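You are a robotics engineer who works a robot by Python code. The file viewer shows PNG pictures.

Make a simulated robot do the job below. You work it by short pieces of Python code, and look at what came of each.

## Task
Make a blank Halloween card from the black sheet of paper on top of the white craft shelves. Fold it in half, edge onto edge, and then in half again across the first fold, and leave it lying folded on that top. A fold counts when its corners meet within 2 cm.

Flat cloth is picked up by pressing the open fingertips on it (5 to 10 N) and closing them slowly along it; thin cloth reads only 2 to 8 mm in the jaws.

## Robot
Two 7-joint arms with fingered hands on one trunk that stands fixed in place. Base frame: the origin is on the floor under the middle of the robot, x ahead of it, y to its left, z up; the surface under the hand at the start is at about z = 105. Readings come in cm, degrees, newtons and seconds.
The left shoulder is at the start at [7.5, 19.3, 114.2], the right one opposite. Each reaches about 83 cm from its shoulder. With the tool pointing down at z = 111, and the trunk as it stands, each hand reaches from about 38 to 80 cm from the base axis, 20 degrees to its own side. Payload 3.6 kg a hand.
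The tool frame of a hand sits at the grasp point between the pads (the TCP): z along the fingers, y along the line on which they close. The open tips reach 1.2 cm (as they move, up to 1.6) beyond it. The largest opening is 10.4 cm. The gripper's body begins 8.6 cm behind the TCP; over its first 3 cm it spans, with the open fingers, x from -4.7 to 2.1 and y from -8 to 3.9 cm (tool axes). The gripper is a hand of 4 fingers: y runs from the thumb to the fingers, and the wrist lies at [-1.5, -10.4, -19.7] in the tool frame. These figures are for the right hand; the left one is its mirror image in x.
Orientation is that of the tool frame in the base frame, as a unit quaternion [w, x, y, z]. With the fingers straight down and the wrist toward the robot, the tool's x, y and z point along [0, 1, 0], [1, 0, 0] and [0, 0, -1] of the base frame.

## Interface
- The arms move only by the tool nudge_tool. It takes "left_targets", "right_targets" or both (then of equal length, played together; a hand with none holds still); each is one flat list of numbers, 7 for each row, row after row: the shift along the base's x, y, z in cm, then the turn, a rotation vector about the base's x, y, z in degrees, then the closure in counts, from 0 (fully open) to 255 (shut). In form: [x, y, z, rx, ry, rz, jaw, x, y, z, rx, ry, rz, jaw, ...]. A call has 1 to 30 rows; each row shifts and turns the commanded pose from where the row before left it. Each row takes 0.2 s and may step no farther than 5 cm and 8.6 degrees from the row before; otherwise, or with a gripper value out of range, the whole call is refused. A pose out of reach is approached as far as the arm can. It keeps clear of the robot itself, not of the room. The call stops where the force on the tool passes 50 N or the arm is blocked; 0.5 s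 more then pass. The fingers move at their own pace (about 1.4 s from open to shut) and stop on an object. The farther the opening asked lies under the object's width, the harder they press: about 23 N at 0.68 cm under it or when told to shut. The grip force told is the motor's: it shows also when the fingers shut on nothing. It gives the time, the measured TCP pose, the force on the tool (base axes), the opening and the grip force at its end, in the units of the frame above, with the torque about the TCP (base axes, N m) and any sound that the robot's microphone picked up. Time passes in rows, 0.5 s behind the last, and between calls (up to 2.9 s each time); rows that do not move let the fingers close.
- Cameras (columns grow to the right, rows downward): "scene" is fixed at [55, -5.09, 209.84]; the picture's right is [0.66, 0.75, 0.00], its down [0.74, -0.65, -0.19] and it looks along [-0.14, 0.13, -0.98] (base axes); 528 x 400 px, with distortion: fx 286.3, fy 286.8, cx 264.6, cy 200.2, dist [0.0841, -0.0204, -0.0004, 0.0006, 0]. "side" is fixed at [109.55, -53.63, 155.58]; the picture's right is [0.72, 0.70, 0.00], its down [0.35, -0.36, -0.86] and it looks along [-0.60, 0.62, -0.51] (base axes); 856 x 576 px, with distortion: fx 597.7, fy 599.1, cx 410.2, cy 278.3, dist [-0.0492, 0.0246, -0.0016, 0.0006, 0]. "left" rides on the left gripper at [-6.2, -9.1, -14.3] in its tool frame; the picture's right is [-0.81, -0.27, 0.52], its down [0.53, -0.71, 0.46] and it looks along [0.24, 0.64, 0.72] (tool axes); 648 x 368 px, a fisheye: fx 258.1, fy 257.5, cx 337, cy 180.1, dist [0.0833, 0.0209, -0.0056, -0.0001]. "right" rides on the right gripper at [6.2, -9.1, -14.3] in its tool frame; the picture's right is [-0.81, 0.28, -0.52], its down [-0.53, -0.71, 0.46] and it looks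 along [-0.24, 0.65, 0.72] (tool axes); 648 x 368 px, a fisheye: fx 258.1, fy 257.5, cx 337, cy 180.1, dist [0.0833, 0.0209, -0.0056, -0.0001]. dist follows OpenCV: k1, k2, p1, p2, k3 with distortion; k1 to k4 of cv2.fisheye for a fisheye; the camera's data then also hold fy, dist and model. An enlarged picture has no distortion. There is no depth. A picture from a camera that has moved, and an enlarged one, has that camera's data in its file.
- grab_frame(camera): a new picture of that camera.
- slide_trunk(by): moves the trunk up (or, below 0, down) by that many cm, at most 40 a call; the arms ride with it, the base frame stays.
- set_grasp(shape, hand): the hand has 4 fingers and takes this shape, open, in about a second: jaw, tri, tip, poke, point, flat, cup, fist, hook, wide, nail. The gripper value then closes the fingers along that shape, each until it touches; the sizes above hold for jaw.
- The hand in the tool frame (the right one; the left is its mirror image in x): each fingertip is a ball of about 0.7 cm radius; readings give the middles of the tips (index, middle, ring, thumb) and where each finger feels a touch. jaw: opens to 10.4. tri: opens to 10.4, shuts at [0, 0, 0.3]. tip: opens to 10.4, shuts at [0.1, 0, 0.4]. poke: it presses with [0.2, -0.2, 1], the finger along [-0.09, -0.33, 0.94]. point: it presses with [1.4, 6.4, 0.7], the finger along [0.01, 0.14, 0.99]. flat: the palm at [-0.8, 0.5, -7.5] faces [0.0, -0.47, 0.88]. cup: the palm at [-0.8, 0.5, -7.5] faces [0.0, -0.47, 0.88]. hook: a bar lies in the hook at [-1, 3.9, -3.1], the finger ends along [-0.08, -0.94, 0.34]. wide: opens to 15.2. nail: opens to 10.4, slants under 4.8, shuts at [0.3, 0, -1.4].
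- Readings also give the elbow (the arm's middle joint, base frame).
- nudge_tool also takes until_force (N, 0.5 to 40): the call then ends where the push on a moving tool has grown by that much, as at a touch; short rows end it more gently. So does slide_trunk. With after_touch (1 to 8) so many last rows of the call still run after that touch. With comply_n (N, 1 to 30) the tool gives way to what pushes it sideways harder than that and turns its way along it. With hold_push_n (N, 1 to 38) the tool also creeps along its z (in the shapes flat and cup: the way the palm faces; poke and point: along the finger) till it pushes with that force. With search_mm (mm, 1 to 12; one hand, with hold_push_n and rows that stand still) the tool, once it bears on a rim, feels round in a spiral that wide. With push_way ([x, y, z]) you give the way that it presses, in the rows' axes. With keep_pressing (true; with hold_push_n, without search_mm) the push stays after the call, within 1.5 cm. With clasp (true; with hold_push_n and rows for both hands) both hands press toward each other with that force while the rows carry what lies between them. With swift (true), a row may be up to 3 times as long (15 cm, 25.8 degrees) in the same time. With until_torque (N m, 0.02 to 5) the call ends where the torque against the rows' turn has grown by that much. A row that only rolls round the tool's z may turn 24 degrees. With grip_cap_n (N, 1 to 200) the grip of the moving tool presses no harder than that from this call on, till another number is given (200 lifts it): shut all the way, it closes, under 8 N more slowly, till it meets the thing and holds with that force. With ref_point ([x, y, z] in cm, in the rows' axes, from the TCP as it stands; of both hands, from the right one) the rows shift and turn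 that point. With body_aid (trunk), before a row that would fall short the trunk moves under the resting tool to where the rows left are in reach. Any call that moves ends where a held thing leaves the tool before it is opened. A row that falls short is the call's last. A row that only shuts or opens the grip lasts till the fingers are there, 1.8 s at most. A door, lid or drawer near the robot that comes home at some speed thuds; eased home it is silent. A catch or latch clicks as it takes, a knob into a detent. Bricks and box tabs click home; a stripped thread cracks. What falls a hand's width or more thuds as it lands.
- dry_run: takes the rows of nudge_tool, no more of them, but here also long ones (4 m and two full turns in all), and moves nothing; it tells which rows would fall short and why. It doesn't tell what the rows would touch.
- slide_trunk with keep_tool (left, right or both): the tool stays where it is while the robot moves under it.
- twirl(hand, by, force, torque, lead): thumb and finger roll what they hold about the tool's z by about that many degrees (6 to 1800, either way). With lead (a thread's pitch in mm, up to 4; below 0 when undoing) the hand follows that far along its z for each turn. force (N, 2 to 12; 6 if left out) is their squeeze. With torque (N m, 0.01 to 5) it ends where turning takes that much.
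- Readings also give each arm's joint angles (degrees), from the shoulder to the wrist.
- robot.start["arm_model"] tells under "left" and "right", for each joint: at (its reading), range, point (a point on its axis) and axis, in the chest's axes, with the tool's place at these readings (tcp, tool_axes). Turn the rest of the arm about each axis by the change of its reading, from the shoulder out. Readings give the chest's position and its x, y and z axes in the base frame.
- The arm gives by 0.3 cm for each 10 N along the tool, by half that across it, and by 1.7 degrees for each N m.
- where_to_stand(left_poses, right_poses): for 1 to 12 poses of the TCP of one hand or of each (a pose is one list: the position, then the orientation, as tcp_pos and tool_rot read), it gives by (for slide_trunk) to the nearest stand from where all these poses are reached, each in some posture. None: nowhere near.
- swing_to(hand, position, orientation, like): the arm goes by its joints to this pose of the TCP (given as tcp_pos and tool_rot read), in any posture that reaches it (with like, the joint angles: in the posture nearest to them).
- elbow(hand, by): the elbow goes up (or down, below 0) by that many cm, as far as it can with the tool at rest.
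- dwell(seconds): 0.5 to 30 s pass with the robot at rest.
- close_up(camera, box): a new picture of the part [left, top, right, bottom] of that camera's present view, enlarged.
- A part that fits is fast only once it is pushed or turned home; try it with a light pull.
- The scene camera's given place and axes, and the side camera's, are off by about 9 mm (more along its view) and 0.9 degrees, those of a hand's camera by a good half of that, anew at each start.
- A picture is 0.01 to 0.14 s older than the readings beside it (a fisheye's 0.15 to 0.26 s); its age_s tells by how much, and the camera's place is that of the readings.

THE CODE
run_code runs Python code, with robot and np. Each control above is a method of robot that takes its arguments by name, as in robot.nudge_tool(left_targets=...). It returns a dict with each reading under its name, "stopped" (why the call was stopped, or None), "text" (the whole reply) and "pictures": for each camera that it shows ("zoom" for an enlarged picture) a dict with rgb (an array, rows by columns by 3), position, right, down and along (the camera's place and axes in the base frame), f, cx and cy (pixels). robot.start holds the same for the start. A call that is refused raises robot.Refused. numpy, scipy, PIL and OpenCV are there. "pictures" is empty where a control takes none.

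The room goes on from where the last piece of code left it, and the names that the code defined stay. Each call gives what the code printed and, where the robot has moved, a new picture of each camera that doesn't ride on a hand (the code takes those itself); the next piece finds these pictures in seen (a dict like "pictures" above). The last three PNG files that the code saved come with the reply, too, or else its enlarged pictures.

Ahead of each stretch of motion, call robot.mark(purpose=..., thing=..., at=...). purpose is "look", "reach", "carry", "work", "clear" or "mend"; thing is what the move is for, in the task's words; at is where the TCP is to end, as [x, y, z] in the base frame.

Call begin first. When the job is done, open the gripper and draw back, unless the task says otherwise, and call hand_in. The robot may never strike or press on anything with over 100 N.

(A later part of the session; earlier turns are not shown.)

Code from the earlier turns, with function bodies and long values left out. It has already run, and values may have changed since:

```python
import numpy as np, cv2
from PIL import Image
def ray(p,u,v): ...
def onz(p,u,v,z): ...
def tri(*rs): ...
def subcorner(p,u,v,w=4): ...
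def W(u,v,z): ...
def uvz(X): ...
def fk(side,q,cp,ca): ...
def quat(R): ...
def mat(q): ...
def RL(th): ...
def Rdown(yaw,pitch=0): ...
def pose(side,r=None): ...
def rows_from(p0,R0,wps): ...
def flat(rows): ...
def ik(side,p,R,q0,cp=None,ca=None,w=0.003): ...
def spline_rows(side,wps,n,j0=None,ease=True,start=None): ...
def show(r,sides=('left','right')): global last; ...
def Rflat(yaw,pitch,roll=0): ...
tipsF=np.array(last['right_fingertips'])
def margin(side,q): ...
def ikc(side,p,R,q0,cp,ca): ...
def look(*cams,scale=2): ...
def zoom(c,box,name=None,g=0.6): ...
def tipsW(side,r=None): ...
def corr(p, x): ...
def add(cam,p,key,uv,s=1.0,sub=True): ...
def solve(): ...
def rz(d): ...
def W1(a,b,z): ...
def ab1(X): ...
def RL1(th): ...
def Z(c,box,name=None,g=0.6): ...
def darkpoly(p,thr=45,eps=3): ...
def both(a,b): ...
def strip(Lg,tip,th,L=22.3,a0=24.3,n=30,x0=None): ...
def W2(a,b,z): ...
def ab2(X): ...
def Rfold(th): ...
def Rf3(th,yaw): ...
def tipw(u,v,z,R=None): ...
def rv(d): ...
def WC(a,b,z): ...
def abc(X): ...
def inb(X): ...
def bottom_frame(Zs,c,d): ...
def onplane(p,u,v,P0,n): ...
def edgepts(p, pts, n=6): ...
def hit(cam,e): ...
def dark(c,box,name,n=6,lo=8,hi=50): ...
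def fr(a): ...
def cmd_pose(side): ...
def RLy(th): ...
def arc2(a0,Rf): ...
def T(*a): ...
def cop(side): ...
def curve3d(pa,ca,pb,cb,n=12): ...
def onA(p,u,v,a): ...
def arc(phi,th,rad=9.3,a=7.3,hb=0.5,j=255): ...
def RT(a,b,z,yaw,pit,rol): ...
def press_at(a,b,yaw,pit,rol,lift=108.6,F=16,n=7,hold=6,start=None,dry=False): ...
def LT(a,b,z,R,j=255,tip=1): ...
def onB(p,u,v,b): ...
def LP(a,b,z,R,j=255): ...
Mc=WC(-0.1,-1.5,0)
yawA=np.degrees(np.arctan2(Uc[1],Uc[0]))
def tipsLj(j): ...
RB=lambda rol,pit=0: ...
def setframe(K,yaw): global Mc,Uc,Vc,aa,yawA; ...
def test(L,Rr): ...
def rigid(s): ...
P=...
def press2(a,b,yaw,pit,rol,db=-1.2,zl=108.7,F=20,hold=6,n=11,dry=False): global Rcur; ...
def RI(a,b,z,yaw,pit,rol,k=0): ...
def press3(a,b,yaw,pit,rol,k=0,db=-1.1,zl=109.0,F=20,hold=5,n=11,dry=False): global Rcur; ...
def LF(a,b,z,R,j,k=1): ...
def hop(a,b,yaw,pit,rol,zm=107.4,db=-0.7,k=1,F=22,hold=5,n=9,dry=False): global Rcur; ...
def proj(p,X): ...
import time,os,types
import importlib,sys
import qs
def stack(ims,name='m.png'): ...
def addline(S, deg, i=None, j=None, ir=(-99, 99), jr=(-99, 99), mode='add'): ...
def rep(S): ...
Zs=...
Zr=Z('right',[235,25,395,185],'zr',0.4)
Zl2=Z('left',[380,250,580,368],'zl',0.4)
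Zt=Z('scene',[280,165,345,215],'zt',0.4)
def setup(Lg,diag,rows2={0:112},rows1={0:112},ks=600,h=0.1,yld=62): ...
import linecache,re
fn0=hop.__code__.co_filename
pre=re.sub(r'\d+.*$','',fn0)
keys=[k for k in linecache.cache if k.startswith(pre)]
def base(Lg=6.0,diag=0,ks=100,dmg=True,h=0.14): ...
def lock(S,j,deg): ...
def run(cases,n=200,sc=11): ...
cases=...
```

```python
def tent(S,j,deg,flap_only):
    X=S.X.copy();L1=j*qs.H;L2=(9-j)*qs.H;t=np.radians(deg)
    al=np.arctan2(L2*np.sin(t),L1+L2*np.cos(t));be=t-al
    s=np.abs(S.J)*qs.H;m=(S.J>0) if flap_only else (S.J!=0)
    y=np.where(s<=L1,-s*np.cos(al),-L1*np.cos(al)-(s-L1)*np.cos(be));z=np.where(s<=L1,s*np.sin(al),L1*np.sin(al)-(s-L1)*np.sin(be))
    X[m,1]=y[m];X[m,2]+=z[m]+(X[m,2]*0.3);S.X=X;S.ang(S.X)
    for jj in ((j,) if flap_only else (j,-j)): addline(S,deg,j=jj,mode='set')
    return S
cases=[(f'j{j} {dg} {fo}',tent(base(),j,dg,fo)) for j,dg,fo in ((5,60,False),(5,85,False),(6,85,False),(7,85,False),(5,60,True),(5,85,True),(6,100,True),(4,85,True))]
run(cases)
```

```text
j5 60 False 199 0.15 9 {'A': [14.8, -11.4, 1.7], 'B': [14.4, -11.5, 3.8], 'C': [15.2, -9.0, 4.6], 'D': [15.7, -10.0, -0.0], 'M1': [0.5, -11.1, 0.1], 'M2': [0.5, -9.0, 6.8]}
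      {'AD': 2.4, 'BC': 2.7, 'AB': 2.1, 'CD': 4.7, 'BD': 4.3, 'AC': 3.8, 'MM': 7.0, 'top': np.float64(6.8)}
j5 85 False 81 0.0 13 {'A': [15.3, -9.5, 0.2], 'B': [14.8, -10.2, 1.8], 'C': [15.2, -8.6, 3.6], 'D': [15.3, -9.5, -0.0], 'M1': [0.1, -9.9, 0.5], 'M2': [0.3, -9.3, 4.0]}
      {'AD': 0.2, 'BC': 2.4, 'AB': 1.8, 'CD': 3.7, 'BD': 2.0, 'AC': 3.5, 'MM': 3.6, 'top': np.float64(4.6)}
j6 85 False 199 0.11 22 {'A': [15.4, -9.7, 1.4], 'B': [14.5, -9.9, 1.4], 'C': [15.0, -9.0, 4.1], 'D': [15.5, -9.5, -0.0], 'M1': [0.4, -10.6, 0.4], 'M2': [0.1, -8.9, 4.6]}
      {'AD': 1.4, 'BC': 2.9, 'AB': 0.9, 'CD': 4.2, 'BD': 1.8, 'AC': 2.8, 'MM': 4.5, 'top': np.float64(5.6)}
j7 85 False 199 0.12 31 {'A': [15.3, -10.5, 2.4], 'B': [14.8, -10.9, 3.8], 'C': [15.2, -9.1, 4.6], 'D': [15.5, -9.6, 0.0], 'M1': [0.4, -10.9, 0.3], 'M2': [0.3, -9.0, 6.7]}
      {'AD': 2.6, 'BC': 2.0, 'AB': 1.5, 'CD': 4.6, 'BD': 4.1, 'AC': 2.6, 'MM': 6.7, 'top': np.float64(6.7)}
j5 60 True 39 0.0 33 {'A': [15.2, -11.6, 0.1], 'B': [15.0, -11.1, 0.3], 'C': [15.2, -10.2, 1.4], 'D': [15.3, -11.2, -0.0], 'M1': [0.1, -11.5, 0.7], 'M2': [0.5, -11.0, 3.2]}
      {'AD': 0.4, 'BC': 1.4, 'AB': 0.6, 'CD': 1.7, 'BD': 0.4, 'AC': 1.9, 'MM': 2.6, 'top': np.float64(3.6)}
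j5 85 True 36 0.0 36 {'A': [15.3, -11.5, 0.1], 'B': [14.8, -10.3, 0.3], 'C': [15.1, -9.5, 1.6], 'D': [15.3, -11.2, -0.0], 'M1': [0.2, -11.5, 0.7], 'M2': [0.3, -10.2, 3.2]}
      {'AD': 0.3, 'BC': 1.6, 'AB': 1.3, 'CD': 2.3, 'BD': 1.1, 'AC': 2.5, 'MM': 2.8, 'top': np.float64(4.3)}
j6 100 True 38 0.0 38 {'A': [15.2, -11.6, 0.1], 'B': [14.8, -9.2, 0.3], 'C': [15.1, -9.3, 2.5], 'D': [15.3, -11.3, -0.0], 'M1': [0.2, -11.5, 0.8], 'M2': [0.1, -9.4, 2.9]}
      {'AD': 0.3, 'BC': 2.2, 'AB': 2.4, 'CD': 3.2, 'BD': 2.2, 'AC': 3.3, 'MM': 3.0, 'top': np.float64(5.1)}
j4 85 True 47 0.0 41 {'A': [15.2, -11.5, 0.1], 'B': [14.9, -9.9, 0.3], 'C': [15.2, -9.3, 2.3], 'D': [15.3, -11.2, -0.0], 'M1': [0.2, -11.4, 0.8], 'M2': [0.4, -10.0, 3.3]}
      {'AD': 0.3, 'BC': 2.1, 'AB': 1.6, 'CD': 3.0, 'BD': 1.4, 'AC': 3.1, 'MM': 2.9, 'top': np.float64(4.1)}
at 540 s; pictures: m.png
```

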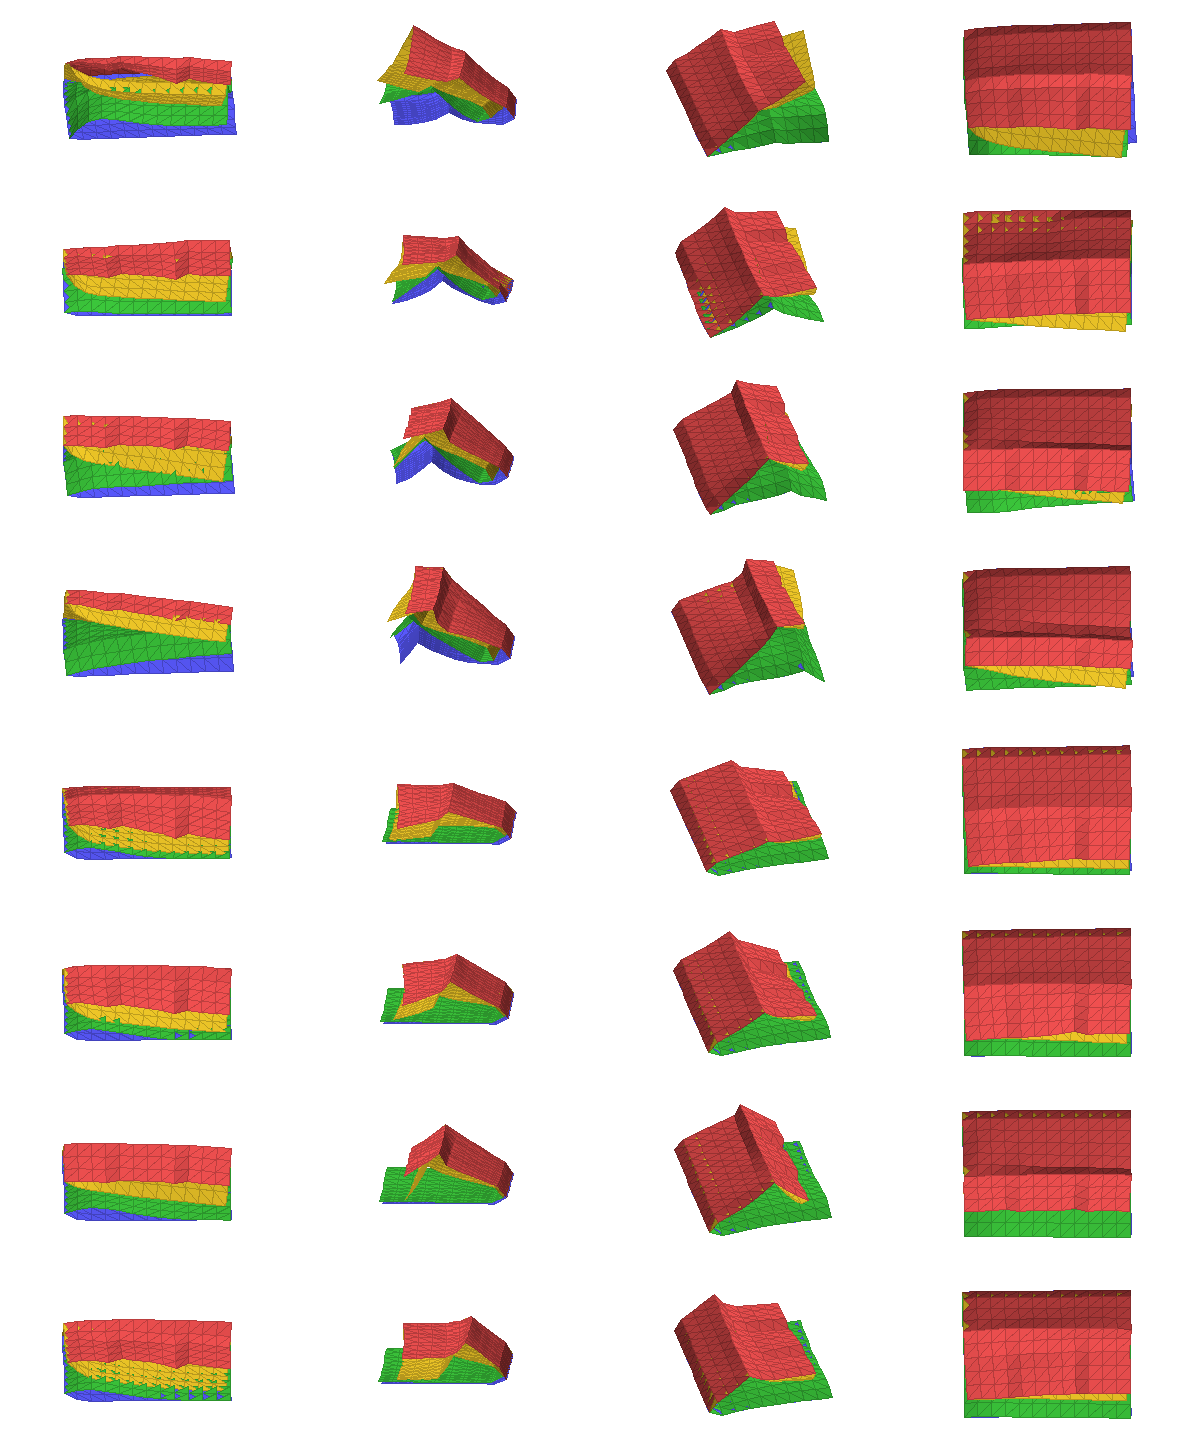

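```python
import copy
def relaxed(Lg=6.0,**k):
    S=base(Lg=Lg,dmg=False,**k);tent(S,5,60,True);S.it(60,plastic=False);addline(S,0,j=5,mode='set');S.it(100,plastic=False);return S
def damage(S):
    addline(S,-35,j=5,ir=(-12,-5));addline(S,-30,j=6,ir=(-12,-2));addline(S,-40,j=6,ir=(2,12))
    addline(S,-25,i=-3,jr=(4,9));addline(S,35,i=-4,jr=(5,9));addline(S,-50,i=-8,jr=(5,9));addline(S,45,i=-9,jr=(5,9));return S
def flipped(S):
    S=copy.deepcopy(S);X=S.X.copy();X[:,2]*=-1;X[:,1]*=-1;X[:,2]-=X[:,2].min();S.X=X;return S
S0=relaxed();S1_=damage(copy.deepcopy(S0));S1_.it(120,plastic=False)
S2=relaxed(Lg=7.0);S3=damage(copy.deepcopy(S2));S3.it(120,plastic=False)
run([('plain6',S0),('dmg6',S1_),('flip6',flipped(S1_)),('plain7',S2),('dmg7',S3),('flip7',flipped(S3))],150)
```

```text
plain6 0 0.0 0 {'A': [15.2, -11.6, 0.1], 'B': [15.1, -11.6, 0.3], 'C': [15.5, -10.8, 1.6], 'D': [15.3, -11.1, -0.0], 'M1': [0.1, -11.5, 0.6], 'M2': [0.5, -11.2, 3.5]}
      {'AD': 0.5, 'BC': 1.6, 'AB': 0.2, 'CD': 1.6, 'BD': 0.6, 'AC': 1.7, 'MM': 2.9, 'top': np.float64(3.9)}
dmg6 0 0.0 0 {'A': [15.2, -11.6, 0.1], 'B': [15.2, -11.3, 1.6], 'C': [15.3, -10.6, 2.3], 'D': [15.3, -11.1, -0.0], 'M1': [0.2, -11.5, 0.7], 'M2': [0.6, -11.1, 4.0]}
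      {'AD': 0.5, 'BC': 1.0, 'AB': 1.5, 'CD': 2.4, 'BD': 1.6, 'AC': 2.4, 'MM': 3.3, 'top': np.float64(4.3)}
flip6 42 0.0 3 {'A': [15.1, 11.5, 1.3], 'B': [15.1, 11.4, 0.3], 'C': [15.2, 11.0, 0.2], 'D': [15.3, 10.9, 3.2], 'M1': [0.3, 11.1, 3.8], 'M2': [0.3, 11.4, 0.2]}
      {'AD': 2.0, 'BC': 0.4, 'AB': 1.0, 'CD': 3.0, 'BD': 2.9, 'AC': 1.2, 'MM': 3.6, 'top': np.float64(4.6)}
plain7 0 0.0 3 {'A': [15.1, -11.6, 0.2], 'B': [15.1, -11.6, 1.2], 'C': [15.6, -10.4, 3.5], 'D': [15.3, -11.1, -0.0], 'M1': [0.2, -11.4, 0.8], 'M2': [0.6, -11.0, 4.3]}
      {'AD': 0.6, 'BC': 2.6, 'AB': 1.0, 'CD': 3.6, 'BD': 1.3, 'AC': 3.5, 'MM': 3.5, 'top': np.float64(4.9)}
dmg7 0 0.0 3 {'A': [15.1, -11.6, 0.2], 'B': [15.2, -11.2, 2.2], 'C': [15.4, -10.4, 3.5], 'D': [15.3, -11.1, -0.0], 'M1': [0.2, -11.5, 0.8], 'M2': [0.6, -10.8, 4.7]}
      {'AD': 0.6, 'BC': 1.5, 'AB': 2.0, 'CD': 3.6, 'BD': 2.2, 'AC': 3.5, 'MM': 4.0, 'top': np.float64(5.2)}
flip7 46 0.0 6 {'A': [15.1, 11.5, 1.8], 'B': [15.1, 11.4, 0.4], 'C': [15.2, 11.0, 0.3], 'D': [15.4, 10.5, 4.4], 'M1': [0.4, 10.8, 4.6], 'M2': [0.3, 11.4, 0.2]}
      {'AD': 2.8, 'BC': 0.4, 'AB': 1.4, 'CD': 4.1, 'BD': 4.1, 'AC': 1.6, 'MM': 4.4, 'top': np.float64(5.6)}
at 540 s; pictures: m.png
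```

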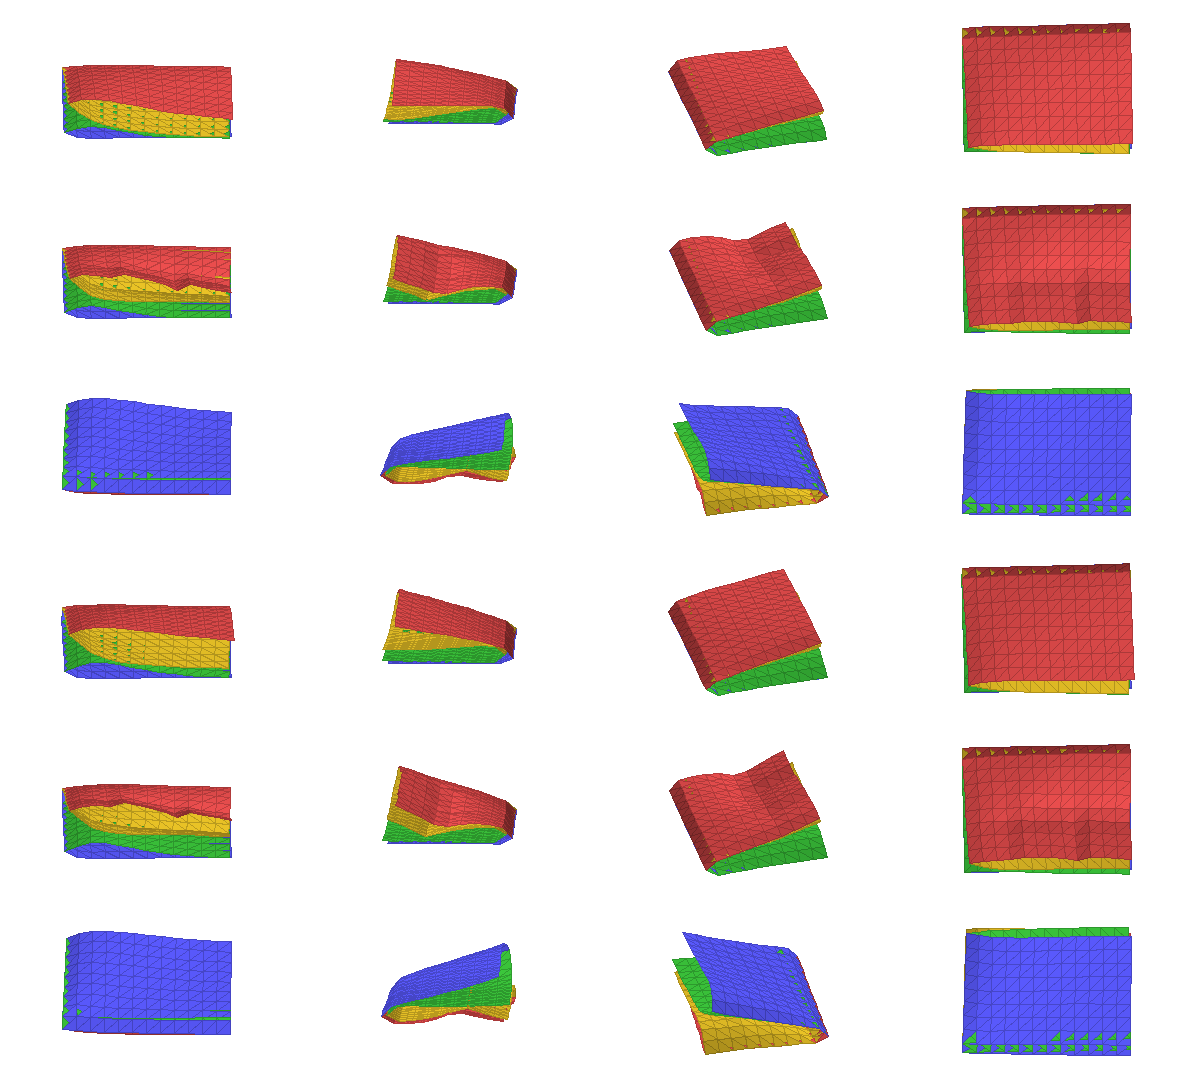

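```python
def base2(Lg=6.5,ks=100,f1=88,ho=(90,28,28),hi=(100,35,35),diag=0,vi=-30):
    S=setup(Lg,diag,{0:100,1:28,-1:28},{0:100},ks=ks,h=0.14,yld=200)
    addline(S,15,i=1,jr=(0,9));addline(S,-15,i=1,jr=(-9,0));addline(S,-10,i=2,jr=(-9,0))
    tent(S,5,60,True);S.it(40,plastic=False);addline(S,0,j=5,mode='set')
    s1,so=S.sg
    S.th0[S.line(i=0,jr=(1,9))]=s1*np.radians(f1)
    for j,vo,vi_ in zip((-1,0,1),ho,hi):
        S.th0[S.line(j=j,ir=(-12,0))]=so*np.radians(vo);S.th0[S.line(j=j,ir=(0,12))]=-so*np.radians(vi_)
    addline(S,-65,j=5,ir=(-12,-7));addline(S,-35,j=6,ir=(-7,-3));addline(S,-20,j=7,ir=(-7,-2));addline(S,-60,j=6,ir=(8,12));addline(S,-25,j=7,ir=(2,8))
    addline(S,vi,i=-3,jr=(2,9));addline(S,35,i=-4,jr=(6,9));addline(S,-60,i=-8,jr=(5,9));addline(S,55,i=-9,jr=(5,9))
    return S
cases=[('a',base2()),('b',base2(Lg=7.5)),('c',base2(Lg=7,ho=(85,15,15),hi=(100,50,50))),('d',base2(Lg=7,f1=75,vi=-45,hi=(100,50,50))),('e',base2(Lg=7,diag=1,ho=(85,15,15),hi=(100,50,50)))]
run(cases,200)
```

```text
a 41 0.0 2 {'A': [15.2, -11.0, 0.1], 'B': [15.0, -12.3, 1.7], 'C': [15.4, -11.4, 2.8], 'D': [15.3, -10.8, -0.0], 'M1': [0.1, -11.0, 0.8], 'M2': [0.8, -12.2, 4.1]}
      {'AD': 0.2, 'BC': 1.5, 'AB': 2.1, 'CD': 2.9, 'BD': 2.3, 'AC': 2.7, 'MM': 3.6, 'top': np.float64(4.4)}
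b 47 0.0 4 {'A': [15.2, -11.0, 0.2], 'B': [15.1, -12.1, 1.9], 'C': [15.5, -10.9, 4.2], 'D': [15.3, -10.6, -0.0], 'M1': [0.2, -10.9, 0.9], 'M2': [0.8, -11.8, 5.0]}
      {'AD': 0.5, 'BC': 2.6, 'AB': 2.0, 'CD': 4.2, 'BD': 2.4, 'AC': 4.0, 'MM': 4.2, 'top': np.float64(5.4)}
c 33 0.0 6 {'A': [15.2, -11.1, 0.2], 'B': [15.0, -12.0, 2.1], 'C': [15.3, -10.9, 4.9], 'D': [15.3, -10.8, -0.0], 'M1': [0.2, -11.1, 0.9], 'M2': [0.7, -11.7, 5.1]}
      {'AD': 0.4, 'BC': 3.0, 'AB': 2.1, 'CD': 4.9, 'BD': 2.4, 'AC': 4.7, 'MM': 4.3, 'top': np.float64(6.1)}
d 43 0.0 8 {'A': [15.2, -11.0, 0.1], 'B': [15.0, -12.0, 2.0], 'C': [15.4, -11.0, 3.8], 'D': [15.3, -10.8, -0.0], 'M1': [0.2, -11.0, 0.9], 'M2': [0.8, -11.8, 4.6]}
      {'AD': 0.2, 'BC': 2.1, 'AB': 2.2, 'CD': 3.8, 'BD': 2.4, 'AC': 3.7, 'MM': 3.8, 'top': np.float64(5.1)}
e 66 0.0 11 {'A': [14.5, -11.9, 0.3], 'B': [15.1, -12.2, 1.6], 'C': [15.1, -10.1, 7.9], 'D': [15.1, -11.0, -0.0], 'M1': [-0.1, -10.6, 0.2], 'M2': [0.8, -11.6, 5.4]}
      {'AD': 1.1, 'BC': 6.6, 'AB': 1.5, 'CD': 8.0, 'BD': 2.0, 'AC': 7.8, 'MM': 5.4, 'top': np.float64(7.9)}
at 540 s; pictures: m.png
```

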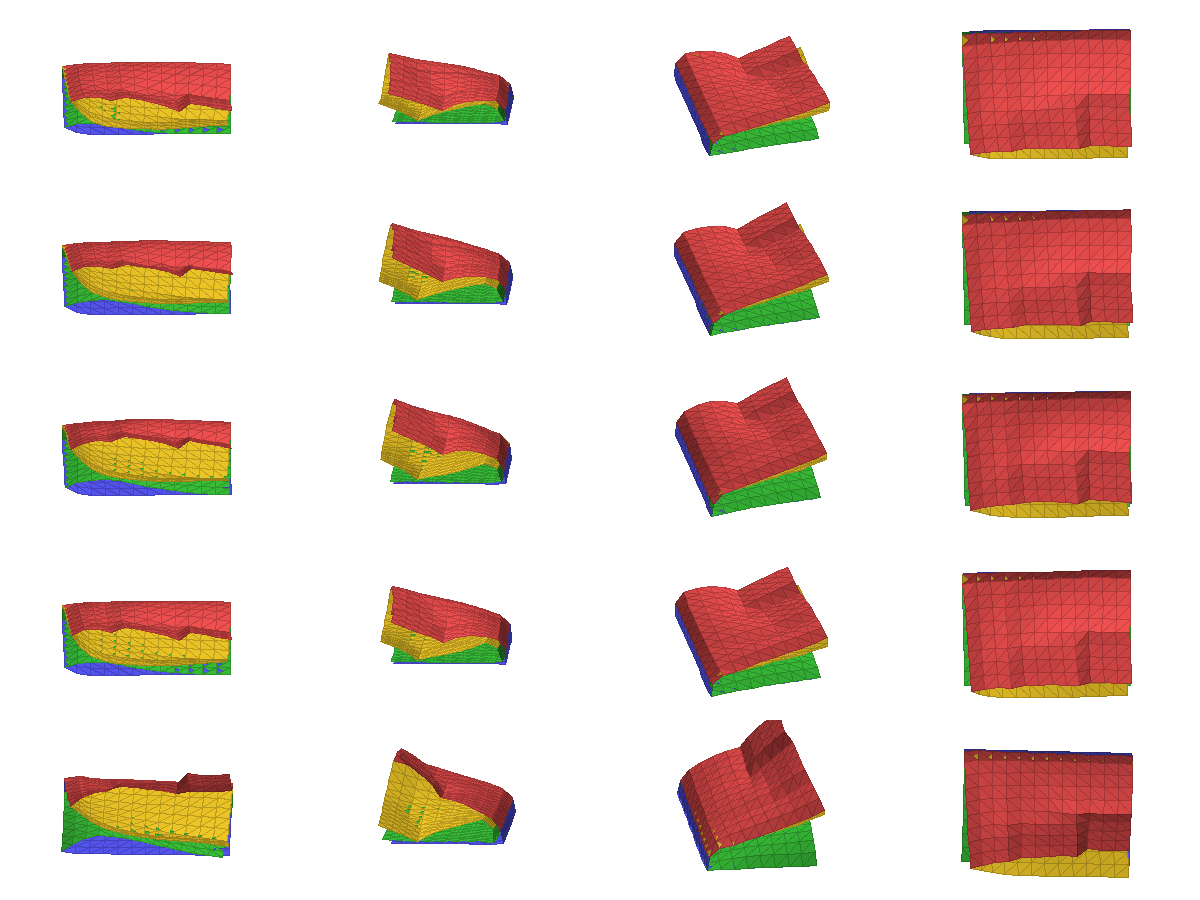

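```python
Kold=Mc.copy();yold=yawA
setframe(WC(-1.6,-2.9,0),yawA+12.5)
print('frame',uvz(Mc),yawA)
pts=dict(C=T((Zr,572,141),(Zs,610,131),(Zl2,78,425)),B=T((Zs,717,411),(Zl2,28,317)),D=T((Zs,738,469),(Zl2,46,375)),M2=T((Zs,225,413),(Zl2,245,153),(Zr,467,560)),M1=T((Zs,196,497),(Zr,359,582)),K=T((Zs,118,335),(Zr,70,376),(Zl2,543,428)))
print(pts)
E1=curve3d(Zr,[(298,127),(345,135),(385,158),(420,190),(450,208),(480,205),(520,187),(550,165),(572,141)],Zl2,[(78,425),(82,433),(100,467),(130,515),(165,580),(180,612),(197,648)],14);print('CH',E1[:,:3].round(1).tolist())
E2=curve3d(Zs,[(225,413),(245,385),(278,352),(292,315),(320,298),(360,288),(390,265),(420,244),(484,231),(481,195),(490,178),(550,155),(610,131)],Zl2,[(245,153),(230,175),(232,218),(195,245),(180,282),(143,305),(150,330),(159,352),(150,375),(110,402),(78,425)],16);print('CM',E2[:,:3].round(1).tolist())
E3=curve3d(Zs,[(225,413),(240,430),(270,436),(310,435),(350,433),(375,445),(400,460),(430,463),(470,455),(510,440),(550,417),(610,410),(645,391),(680,397),(717,411)],Zl2,[(245,153),(215,177),(185,205),(150,228),(120,258),(85,287),(50,311),(28,317)],16);print('BM',E3[:,:3].round(1).tolist())
E4=curve3d(Zs,[(118,335),(122,313),(132,305),(138,335),(155,362),(190,395),(225,417)],Zr,[(70,376),(85,360),(115,353),(135,358),(165,388),(210,428),(280,475),(335,503),(385,528),(467,560)],10);print('KM2',E4[:,:3].round(1).tolist())
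E5=curve3d(Zs,[(118,335),(120,370),(135,410),(165,458),(196,497)],Zr,[(70,376),(90,405),(130,440),(200,490),(280,540),(359,582)],8);print('KM1',E5[:,:3].round(1).tolist())
print('hinge outline',[abc(onz(Zl2,u,v,106.7)).round(1).tolist() for u,v in ((543,428),(490,460),(450,487),(415,528),(385,543),(340,558),(280,595),(205,645))])
print('inner hinge',[abc(onz(Zl2,163,601,z)).round(1).tolist() for z in (106,107,108)],T((Zl2,163,601),(Zt,405,94)))
```

```text
frame [13.78  4.05  0.  ] 56.5
{'C': ([11.9, -7.4, 114.3], [0.23, 0.13, 0.24]), 'B': ([13.7, -11.7, 107.9], [0.02, 0.02]), 'D': ([15.3, -9.8, 105.1], [0.05, 0.05]), 'M2': ([0.8, -11.3, 109.3], [0.09, 0.22, 0.22]), 'M1': ([0.4, -10.1, 106.2], [0.09, 0.09]), 'K': ([0.4, -0.5, 106.2], [0.06, 0.26, 0.22])}
CH [[14.6, -1.3, 106.9], [14.3, -2.0, 107.6], [14.0, -2.7, 108.3], [13.9, -3.4, 108.6], [13.8, -4.2, 108.8], [13.8, -5.0, 108.8], [13.8, -5.8, 108.9], [13.8, -6.5, 109.2], [13.5, -7.1, 109.9], [13.1, -7.3, 110.9], [12.8, -7.4, 111.8], [12.4, -7.4, 112.8], [12.1, -7.4, 113.6], [11.8, -7.3, 114.5]]
CM [[0.8, -11.1, 109.1], [1.4, -10.8, 109.7], [2.1, -10.6, 110.1], [2.6, -10.0, 110.6], [3.3, -9.3, 111.0], [4.2, -9.3, 111.2], [5.0, -9.3, 111.5], [5.9, -8.9, 111.8], [6.7, -8.7, 112.1], [7.6, -8.7, 112.2], [8.4, -8.1, 112.3], [8.6, -7.3, 112.9], [9.5, -7.1, 113.2], [10.3, -7.1, 113.5], [11.1, -7.1, 113.7], [12.0, -7.1, 114.0]]
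BM [[0.8, -11.1, 109.1], [1.4, -11.2, 108.5], [2.4, -11.2, 108.3], [3.3, -11.2, 108.2], [4.2, -11.2, 108.1], [5.0, -11.3, 107.6], [5.9, -11.4, 107.3], [6.8, -11.4, 107.3], [7.7, -11.3, 107.4], [8.6, -11.2, 107.6], [9.4, -11.2, 108.0], [10.4, -11.1, 108.0], [11.2, -11.2, 108.1], [12.1, -11.2, 108.4], [13.0, -11.4, 108.2], [13.7, -11.7, 107.9]]
KM2 [[0.4, -0.8, 106.4], [-1.6, -9.7, 111.4], [0.4, -2.4, 107.8], [-1.1, -9.6, 110.8], [-0.7, -8.6, 109.8], [0.2, -6.4, 108.2], [0.7, -6.1, 107.6], [0.9, -6.7, 107.4], [0.8, -9.3, 108.4], [1.0, -10.1, 108.4]]
KM1 [[0.3, -0.7, 106.3], [0.3, -1.3, 105.8], [0.2, -2.5, 105.6], [0.0, -4.4, 105.9], [0.0, -6.0, 106.0], [0.1, -7.5, 106.1], [0.5, -7.6, 105.5], [0.9, -7.8, 105.0]]
hinge outline [[0.5, -0.4, 106.7], [2.5, -0.5, 106.7], [4.1, -0.5, 106.7], [5.9, -0.2, 106.7], [7.0, -0.3, 106.7], [8.6, -0.6, 106.7], [11.1, -0.7, 106.7], [14.4, -0.7, 106.7]]
inner hinge [[15.3, -2.0, 106.0], [14.9, -2.1, 107.0], [14.5, -2.3, 108.0]] ([15.8, -1.9, 104.4], [0.11, 0.11])
at 540 s; pictures: none, as the robot has not moved
```

```python
vid=qs.vid
def along(E,s):
    E=np.array(E)[:,:3]-[0,0,105];d=np.r_[0,np.cumsum(np.linalg.norm(np.diff(E,axis=0),axis=1))]
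    s=np.array(s,float);s=s*d[-1] if s.max()<=1.0001 else s
    return np.stack([np.interp(s,d,E[:,k]) for k in range(3)],1)
tg={}
for k,p in enumerate(along(E1[::-1],np.arange(9)*1.25)): tg[vid(-12,9-k)]=p
for k,p in enumerate(along(E2,np.arange(12)/12)): tg[vid(-k,9)]=p
for k,p in enumerate(along(E3,np.arange(13)/12)): tg[vid(k,9)]=p
tg[vid(0,9)]=np.array([0.55,-11.3,4.2]);tg[vid(0,-9)]=np.array([0.15,-10.1,1.2]);tg[vid(-12,-9)]=np.array([15.3,-9.8,0]);tg[vid(12,-9)]=np.array([14.2,-11.1,0.3])
tg[vid(0,-1)]=np.array([0.2,-0.2,1.1]);tg[vid(0,-5)]=np.array([0,-5,1.0]);tg[vid(0,4)]=np.array([0.6,-5.4,2.6]);tg[vid(0,1)]=np.array([0.5,-1.8,2.8])
tg[vid(-3,-9)]=np.array([3.8,-10,0]);tg[vid(2,-9)]=np.array([2.5,-10.3,1.9])
def fit(S,n=14,al=0.7):
    for q in range(n):
        P=copy.deepcopy(S);kc=P.kc
        for it_ in range(5):
            # weak springs to the targets
            P.pins={v:P.X[v]+(p-P.X[v])*min(1,0.6/np.linalg.norm(p-P.X[v]))*0.5 for v,p in tg.items()};P.it(3,plastic=False)
        P.pins={};
        th_p=P.ang(P.X)[0];th_f=S.ang(S.X)[0];d=th_p-th_f
        S.th0=S.th0+al*d*0.5
        S.X=P.X.copy();S.prev=P.prev.copy();S.it(35,plastic=False)
        V_=np.array(list(tg));A_=S.X[V_];B_=np.array([tg[v] for v in V_]);ca,cb=A_[:,:2].mean(0),B_[:,:2].mean(0)
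        a_,b_=A_[:,:2]-ca,B_[:,:2]-cb;an=np.arctan2((a_[:,0]*b_[:,1]-a_[:,1]*b_[:,0]).sum(),(a_*b_).sum());Rm=np.array([[np.cos(an),-np.sin(an)],[np.sin(an),np.cos(an)]])
        S.X[:,:2]=(S.X[:,:2]-ca)@Rm.T+cb
        e=np.linalg.norm(S.X[V_]-B_,axis=1);print(round(float(np.sqrt((e**2).mean())),2),end=' ')
    print()
    return S
t=time.time()
SF=base2(Lg=6.5,diag=1,ho=(90,20,20),hi=(100,45,45));SF.it(60,plastic=False);th00=SF.th0.copy()
SF=fit(SF);print(time.time()-t)
run([('fit',SF)],60,sc=13)
```

```text
1.61 1.25 0.95 0.74 0.64 0.6 0.58 0.53 0.49 0.46 0.43 0.42 0.4 0.39 
29.830812215805054
fit 0 0.0 0 {'A': [14.6, -11.4, 0.4], 'B': [14.2, -12.0, 2.6], 'C': [11.7, -7.1, 9.6], 'D': [15.5, -9.9, -0.0], 'M1': [0.3, -10.1, 0.9], 'M2': [0.2, -11.3, 3.9]}
      {'AD': 1.8, 'BC': 8.9, 'AB': 2.3, 'CD': 10.7, 'BD': 3.6, 'AC': 10.6, 'MM': 3.2, 'top': np.float64(9.6)}
at 540 s; pictures: m.png
```

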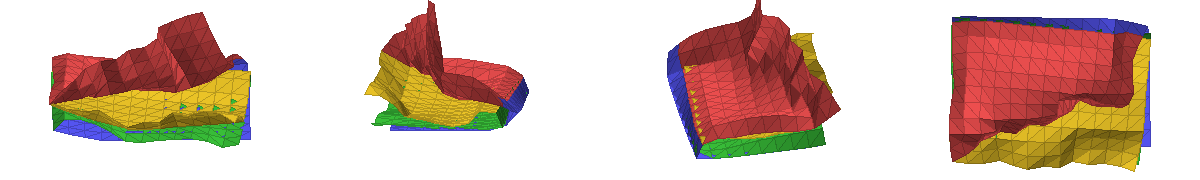

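```python
src=open('qs.py').read().replace("g[v,ok]+=s.kc*(X[v,ok]-p[ok]);D[v,ok]+=s.kc","kp=getattr(s,'kp',s.kc);g[v,ok]+=kp*(X[v,ok]-p[ok]);D[v,ok]+=kp")
open('qs.py','w').write(src);importlib.reload(qs)
def align(S):
    V_=np.array(list(tg));A_=S.X[V_];B_=np.array([tg[v] for v in V_]);ca,cb=A_[:,:2].mean(0),B_[:,:2].mean(0)
    a_,b_=A_[:,:2]-ca,B_[:,:2]-cb;an=np.arctan2((a_[:,0]*b_[:,1]-a_[:,1]*b_[:,0]).sum(),(a_*b_).sum());Rm=np.array([[np.cos(an),-np.sin(an)],[np.sin(an),np.cos(an)]])
    S.X[:,:2]=(S.X[:,:2]-ca)@Rm.T+cb
    e=np.linalg.norm(S.X[V_]-B_,axis=1);return round(float(np.sqrt((e**2).mean())),2)
def fit(S,n=14,al=0.8,kp=8):
    for q in range(n):
        P=copy.deepcopy(S);P.kp=kp;P.pins=dict(tg);P.it(20,plastic=False)
        d=P.ang(P.X)[0]-S.ang(S.X)[0]
        S.th0=S.th0+al*d
        S.X=P.X.copy();S.prev=P.prev.copy();S.it(30,plastic=False);print(align(S),end=' ')
    print();return S
t=time.time()
SF=base2(Lg=6.5,diag=1,ho=(90,20,20),hi=(100,45,45));SF.it(60,plastic=False);th00=SF.th0.copy();align(SF)
SF=fit(SF,16);print(time.time()-t)
P=copy.deepcopy(SF);P.balls=[]
for z in np.linspace(4,1.3,10):
    P.balls=[(np.array([1.8,-2.6,z]),0.8),(np.array([3.2,-4.7,z-.05]),0.8)];P.it(8,plastic=False)
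run([('fit',SF),('K pressed',P)],80,sc=13)
```

```text
Traceback (most recent call last):
  File "code258", line 2, in <module>
    open('qs.py','w').write(src);importlib.reload(qs)
                                 ~~~~~~~~~~~~~~~~^^^^
ImportError: module qs not in sys.modules
at 540 s; pictures: none, as the robot has not moved
```

```python
qs=types.ModuleType('qs');exec(open('qs.py').read(),qs.__dict__)
def cp(S):
    P=qs.Sheet.__new__(qs.Sheet);P.__dict__.update({k:(v.copy() if isinstance(v,(np.ndarray,dict,list)) else v) for k,v in S.__dict__.items()});return P
def align(S):
    V_=np.array(list(tg));A_=S.X[V_];B_=np.array([tg[v] for v in V_]);ca,cb=A_[:,:2].mean(0),B_[:,:2].mean(0)
    a_,b_=A_[:,:2]-ca,B_[:,:2]-cb;an=np.arctan2((a_[:,0]*b_[:,1]-a_[:,1]*b_[:,0]).sum(),(a_*b_).sum());Rm=np.array([[np.cos(an),-np.sin(an)],[np.sin(an),np.cos(an)]])
    S.X[:,:2]=(S.X[:,:2]-ca)@Rm.T+cb
    e=np.linalg.norm(S.X[V_]-B_,axis=1);return round(float(np.sqrt((e**2).mean())),2)
def fit(S,n=14,al=0.8,kp=8):
    for q in range(n):
        P=cp(S);P.kp=kp;P.pins=dict(tg);P.it(20,plastic=False)
        d=P.ang(P.X)[0]-S.ang(S.X)[0]
        S.th0=S.th0+al*d
        S.X=P.X.copy();S.prev=P.prev.copy();S.it(30,plastic=False);print(align(S),end=' ')
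    print();return S
t=time.time()
SF=base2(Lg=6.5,diag=1,ho=(90,20,20),hi=(100,45,45));SF.it(60,plastic=False);th00=SF.th0.copy();align(SF)
SF=fit(SF,16);print(time.time()-t)
P=cp(SF);P.balls=[]
for z in np.linspace(4,1.3,10):
    P.balls=[(np.array([1.8,-2.6,z]),0.8),(np.array([3.2,-4.7,z-.05]),0.8)];P.it(8,plastic=False)
run([('fit',SF),('K pressed',P)],80,sc=13)
```

```text
1.43 1.25 1.14 1.07 1.01 0.96 0.93 0.89 0.87 0.84 0.82 0.8 0.78 0.77 0.76 0.75 
15.605111122131348
fit 0 0.0 0 {'A': [14.4, -11.1, 0.2], 'B': [14.5, -11.3, 2.9], 'C': [12.5, -7.1, 9.6], 'D': [14.8, -10.6, -0.0], 'M1': [-0.3, -10.1, 0.5], 'M2': [-0.3, -11.1, 4.1]}
      {'AD': 0.7, 'BC': 8.2, 'AB': 2.7, 'CD': 10.5, 'BD': 3.0, 'AC': 10.4, 'MM': 3.7, 'top': np.float64(9.6)}
K pressed 79 0.0 4 {'A': [14.4, -9.4, 0.2], 'B': [14.3, -9.8, 3.2], 'C': [12.1, -6.5, 8.0], 'D': [14.6, -9.0, -0.0], 'M1': [-0.6, -8.3, 0.1], 'M2': [-0.7, -9.7, 2.3]}
      {'AD': 0.5, 'BC': 6.2, 'AB': 3.0, 'CD': 8.7, 'BD': 3.3, 'AC': 8.6, 'MM': 2.6, 'top': np.float64(8.0)}
at 540 s; pictures: m.png
```

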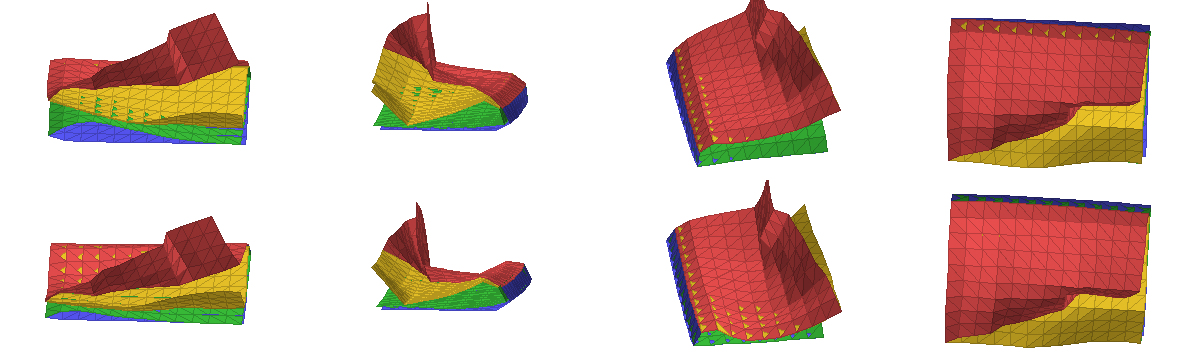

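```python
def pressK(S):
    P=cp(S);P.kp=P.kc
    vs=[vid(-1,2),vid(-3,3),vid(-2,5)];z0=P.X[vs,2].copy()
    for f in np.linspace(0,1,8):
        P.pins={v:(np.nan,np.nan,z+(zt-z)*f) for v,z,zt in zip(vs,z0,(0.45,0.45,0.7))};P.it(6,plastic=False)
    return P
def pushC(S):
    P=cp(S);P.kp=P.kc
    vs=[vid(-11,9),vid(-10,6)];p0=P.X[vs].copy()
    for f in np.linspace(0,1,14):
        P.pins={**{v:(np.nan,np.nan,p[2]+(0.6-p[2])*f) for v,p in zip(vs,p0)}};P.fext[vs[0],1]=-30*(f<0.6);P.it(6,plastic=False)
    P.pins={};return P
cases=[]
for Lg in (4.5,5.3):
    S=base2(Lg=Lg,diag=1,ho=(85,15,15),hi=(95,30,30),f1=75);S.it(40,plastic=False);align(S);S=fit(S,16,kp=8*(Lg/6.5)**3)
    Pk=pressK(S);Pk.it(60,plastic=False);Pk2=cp(Pk);Pk2.pins={}
    cases+=[('fit',S),('K pressed',Pk),('pushed, free',pushC(S))]
run(cases,80,sc=12)
```

```text
2.67 1.92 1.35 1.1 0.99 0.93 0.89 0.86 0.84 0.82 0.8 0.78 0.77 0.76 0.74 0.73 
1.69 1.31 1.16 1.07 1.01 0.96 0.92 0.89 0.86 0.83 0.81 0.8 0.78 0.77 0.76 0.74 
fit 0 0.0 0 {'A': [14.4, -11.1, 0.2], 'B': [14.5, -11.3, 2.9], 'C': [12.4, -7.0, 9.6], 'D': [14.8, -10.6, -0.0], 'M1': [-0.4, -10.0, 0.4], 'M2': [-0.3, -11.2, 4.0]}
      {'AD': 0.7, 'BC': 8.2, 'AB': 2.7, 'CD': 10.5, 'BD': 3.0, 'AC': 10.4, 'MM': 3.8, 'top': np.float64(9.6)}
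K pressed 0 0.0 0 {'A': [14.6, -10.9, 0.2], 'B': [14.7, -11.2, 3.3], 'C': [12.0, -7.6, 8.4], 'D': [14.7, -10.5, 0.0], 'M1': [-0.5, -9.9, 0.2], 'M2': [-0.4, -11.6, 2.5]}
      {'AD': 0.5, 'BC': 6.8, 'AB': 3.1, 'CD': 9.3, 'BD': 3.4, 'AC': 9.2, 'MM': 2.9, 'top': np.float64(8.4)}
pushed, free 79 0.01 4 {'A': [14.2, -11.9, 0.2], 'B': [14.3, -12.1, 3.0], 'C': [12.3, -7.8, 9.5], 'D': [14.6, -11.3, -0.0], 'M1': [-0.5, -10.2, 0.5], 'M2': [-0.5, -11.5, 4.0]}
      {'AD': 0.7, 'BC': 8.0, 'AB': 2.8, 'CD': 10.4, 'BD': 3.1, 'AC': 10.3, 'MM': 3.7, 'top': np.float64(9.5)}
fit 0 0.0 5 {'A': [14.4, -11.0, 0.2], 'B': [14.6, -11.2, 2.9], 'C': [12.4, -7.1, 9.6], 'D': [14.8, -10.4, -0.0], 'M1': [-0.3, -9.9, 0.4], 'M2': [-0.3, -11.2, 4.1]}
      {'AD': 0.7, 'BC': 8.2, 'AB': 2.7, 'CD': 10.4, 'BD': 3.0, 'AC': 10.4, 'MM': 3.9, 'top': np.float64(9.6)}
K pressed 0 0.0 5 {'A': [14.7, -10.7, 0.2], 'B': [14.6, -11.3, 3.2], 'C': [12.0, -7.8, 8.3], 'D': [14.8, -10.3, -0.0], 'M1': [-0.4, -9.8, 0.1], 'M2': [-0.5, -11.6, 2.2]}
      {'AD': 0.5, 'BC': 6.7, 'AB': 3.1, 'CD': 9.1, 'BD': 3.4, 'AC': 9.0, 'MM': 2.8, 'top': np.float64(8.3)}
pushed, free 79 0.01 9 {'A': [14.3, -11.8, 0.2], 'B': [14.3, -12.1, 2.9], 'C': [12.4, -8.0, 9.5], 'D': [14.7, -11.2, -0.0], 'M1': [-0.4, -10.3, 0.4], 'M2': [-0.5, -11.5, 4.0]}
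      {'AD': 0.7, 'BC': 8.0, 'AB': 2.7, 'CD': 10.3, 'BD': 3.1, 'AC': 10.2, 'MM': 3.8, 'top': np.float64(9.5)}
at 540 s; pictures: m.png
```

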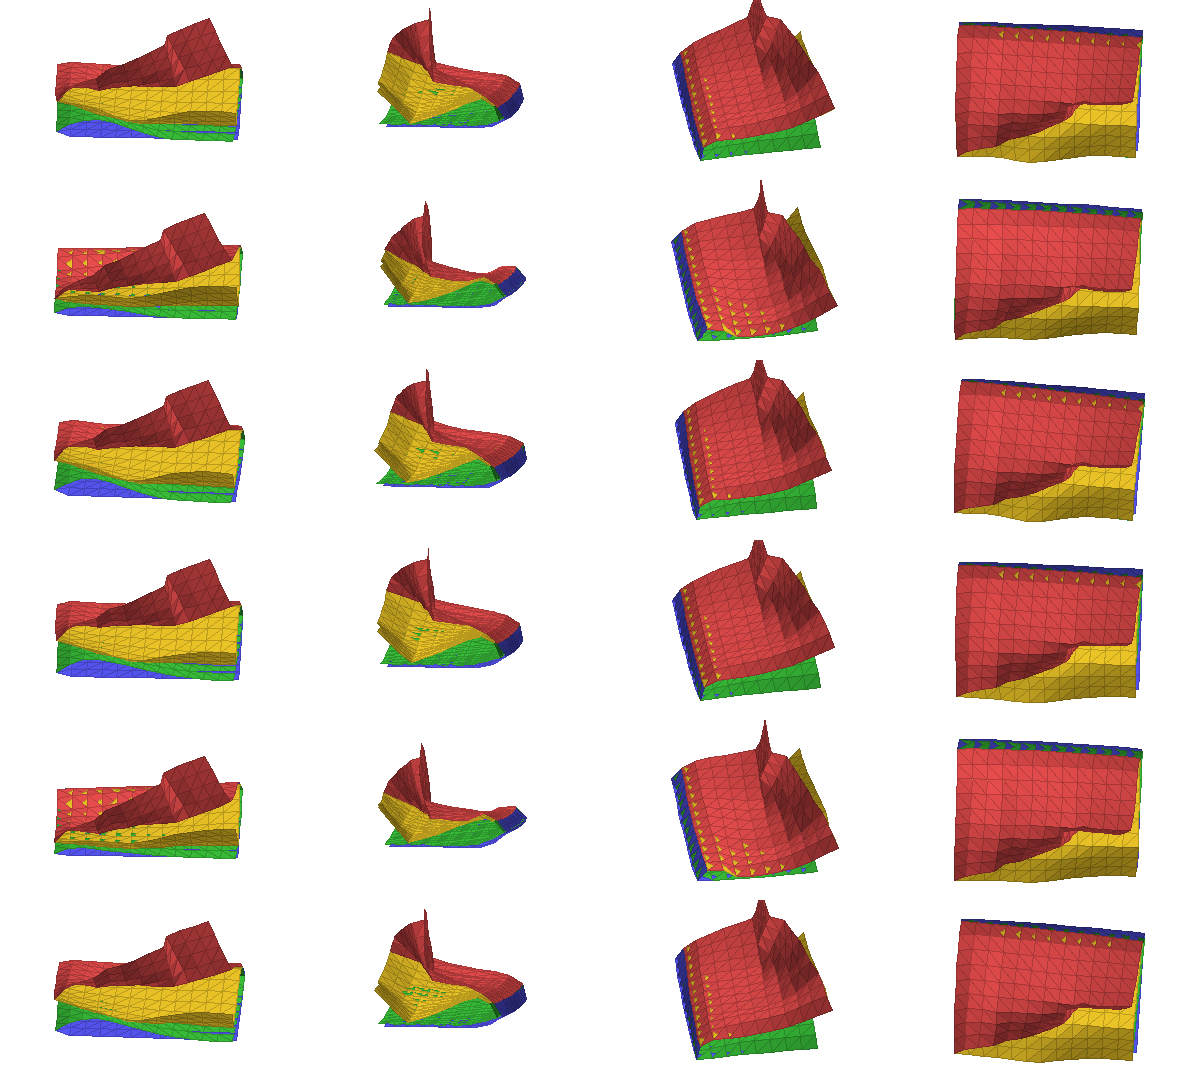

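```python
for a,b in (('zs.png.png','o1.png'),('zl.png.png','o2.png')):
    im=np.array(Image.open(a)).astype(float)/255
    im=Image.fromarray((255*np.clip(im*2.2,0,1)**0.9).astype(np.uint8))
    if 'zl' in a: im=im.crop((140,250,560,648)).resize((840,796),Image.LANCZOS)
    else: im=im.crop((170,180,800,470)).resize((1260,580),Image.LANCZOS)
    im.save(b)
```

```text
at 540 s; pictures: o1.png, o2.png
```

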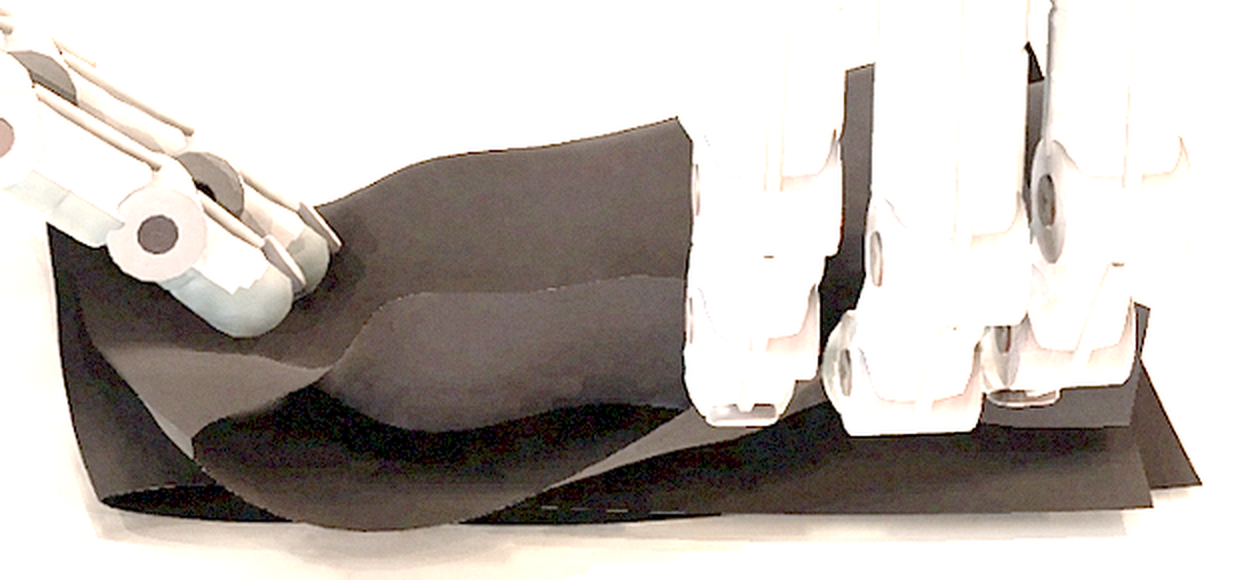

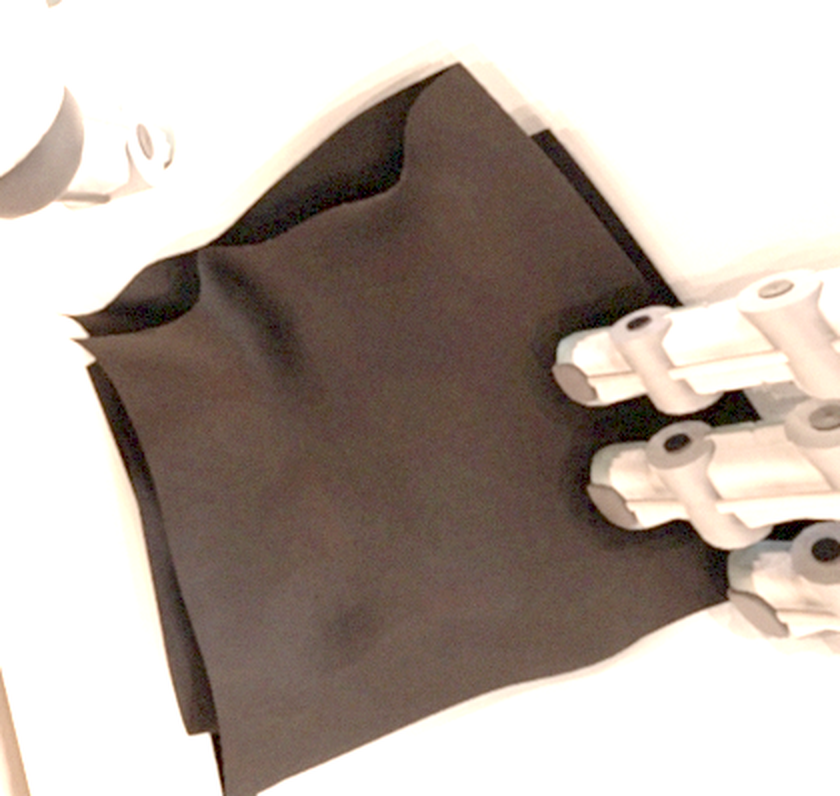

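```python
yw=54
R1=Rflat(yw,-5,-2)
print(abc(RI(2.1,-8.3,105.7,yw,-5,-2,1)[0]+tipsF@R1.T).round(1).tolist())
wps=[RI(2.1,-8.7,111.3,yw,-3,-4,1),RI(2.1,-8.4,108.5,yw,-5,-2,1),RI(2.1,-8.3,105.5,yw,-5,-2,1)]
rows=spline_rows('right',wps,10)
d=robot.dry_run(right_targets=flat(rows));print(d['text'].split('\n')[0][:300])
if d['text'].startswith('every row'):
    robot.mark(purpose='mend',thing='black sheet: hold the card down along the first fold',at=wps[-1][0].round(1).tolist())
    r=robot.nudge_tool(right_targets=flat(rows));Rcur=R1;print(r['right_contact_force'],r['stopped'])
    r=robot.nudge_tool(right_targets=[0,0,0,0,0,0,0]*4,hold_push_n=16,push_way=[0,0,-1],keep_pressing=True);show(r,('right',))
    print(abc(tipsW('right')).round(1).tolist())
    Zs=Z('side',[395,185,515,270],'zs',0.45);Zr=Z('right',[250,50,440,210],'zr',0.4);Zl2=Z('left',[380,250,580,368],'zl',0.4)
```

```text
[[1.1, -6.0, 106.0], [2.1, -8.3, 105.7], [1.0, -10.3, 106.0], [-3.1, -2.0, 107.6]]
every row is in reach
[0.1, 0.1, 1.3] None
t 544.5 stopped None
right tcp uvz [ 21.89  -2.66 101.87] F [0.0, -1.3, 9.5] T [0.78, -0.57, 0.01] gap 0.0 grip 0.0 q [121.4, 25.7, -78.5, 127.4, -116.6, 71.3, -128.9] elbow [ 45.79 -34.11 115.33]
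   tips [[19.44, 6.5, 105.65], [21.75, 8.09, 105.75], [23.91, 7.17, 105.58], [17.13, 1.84, 107.1]]
  | left_mean force: [0.01, -0.13, 0.12]
  | right_mean force: [-0.61, -1.16, 6.8]
  | right_still pressing with: 16
  | right joints allow a turn about the tool's z of: [330.0, -20.0]
  | chest position: [5.8, -0.0, 115.18]
[[1.5, -6.0, 105.6], [2.7, -8.5, 105.8], [1.5, -10.5, 105.6], [-2.7, -3.0, 107.1]]
at 545 s; pictures: scene, side, zs.png, zr.png, zl.png
```

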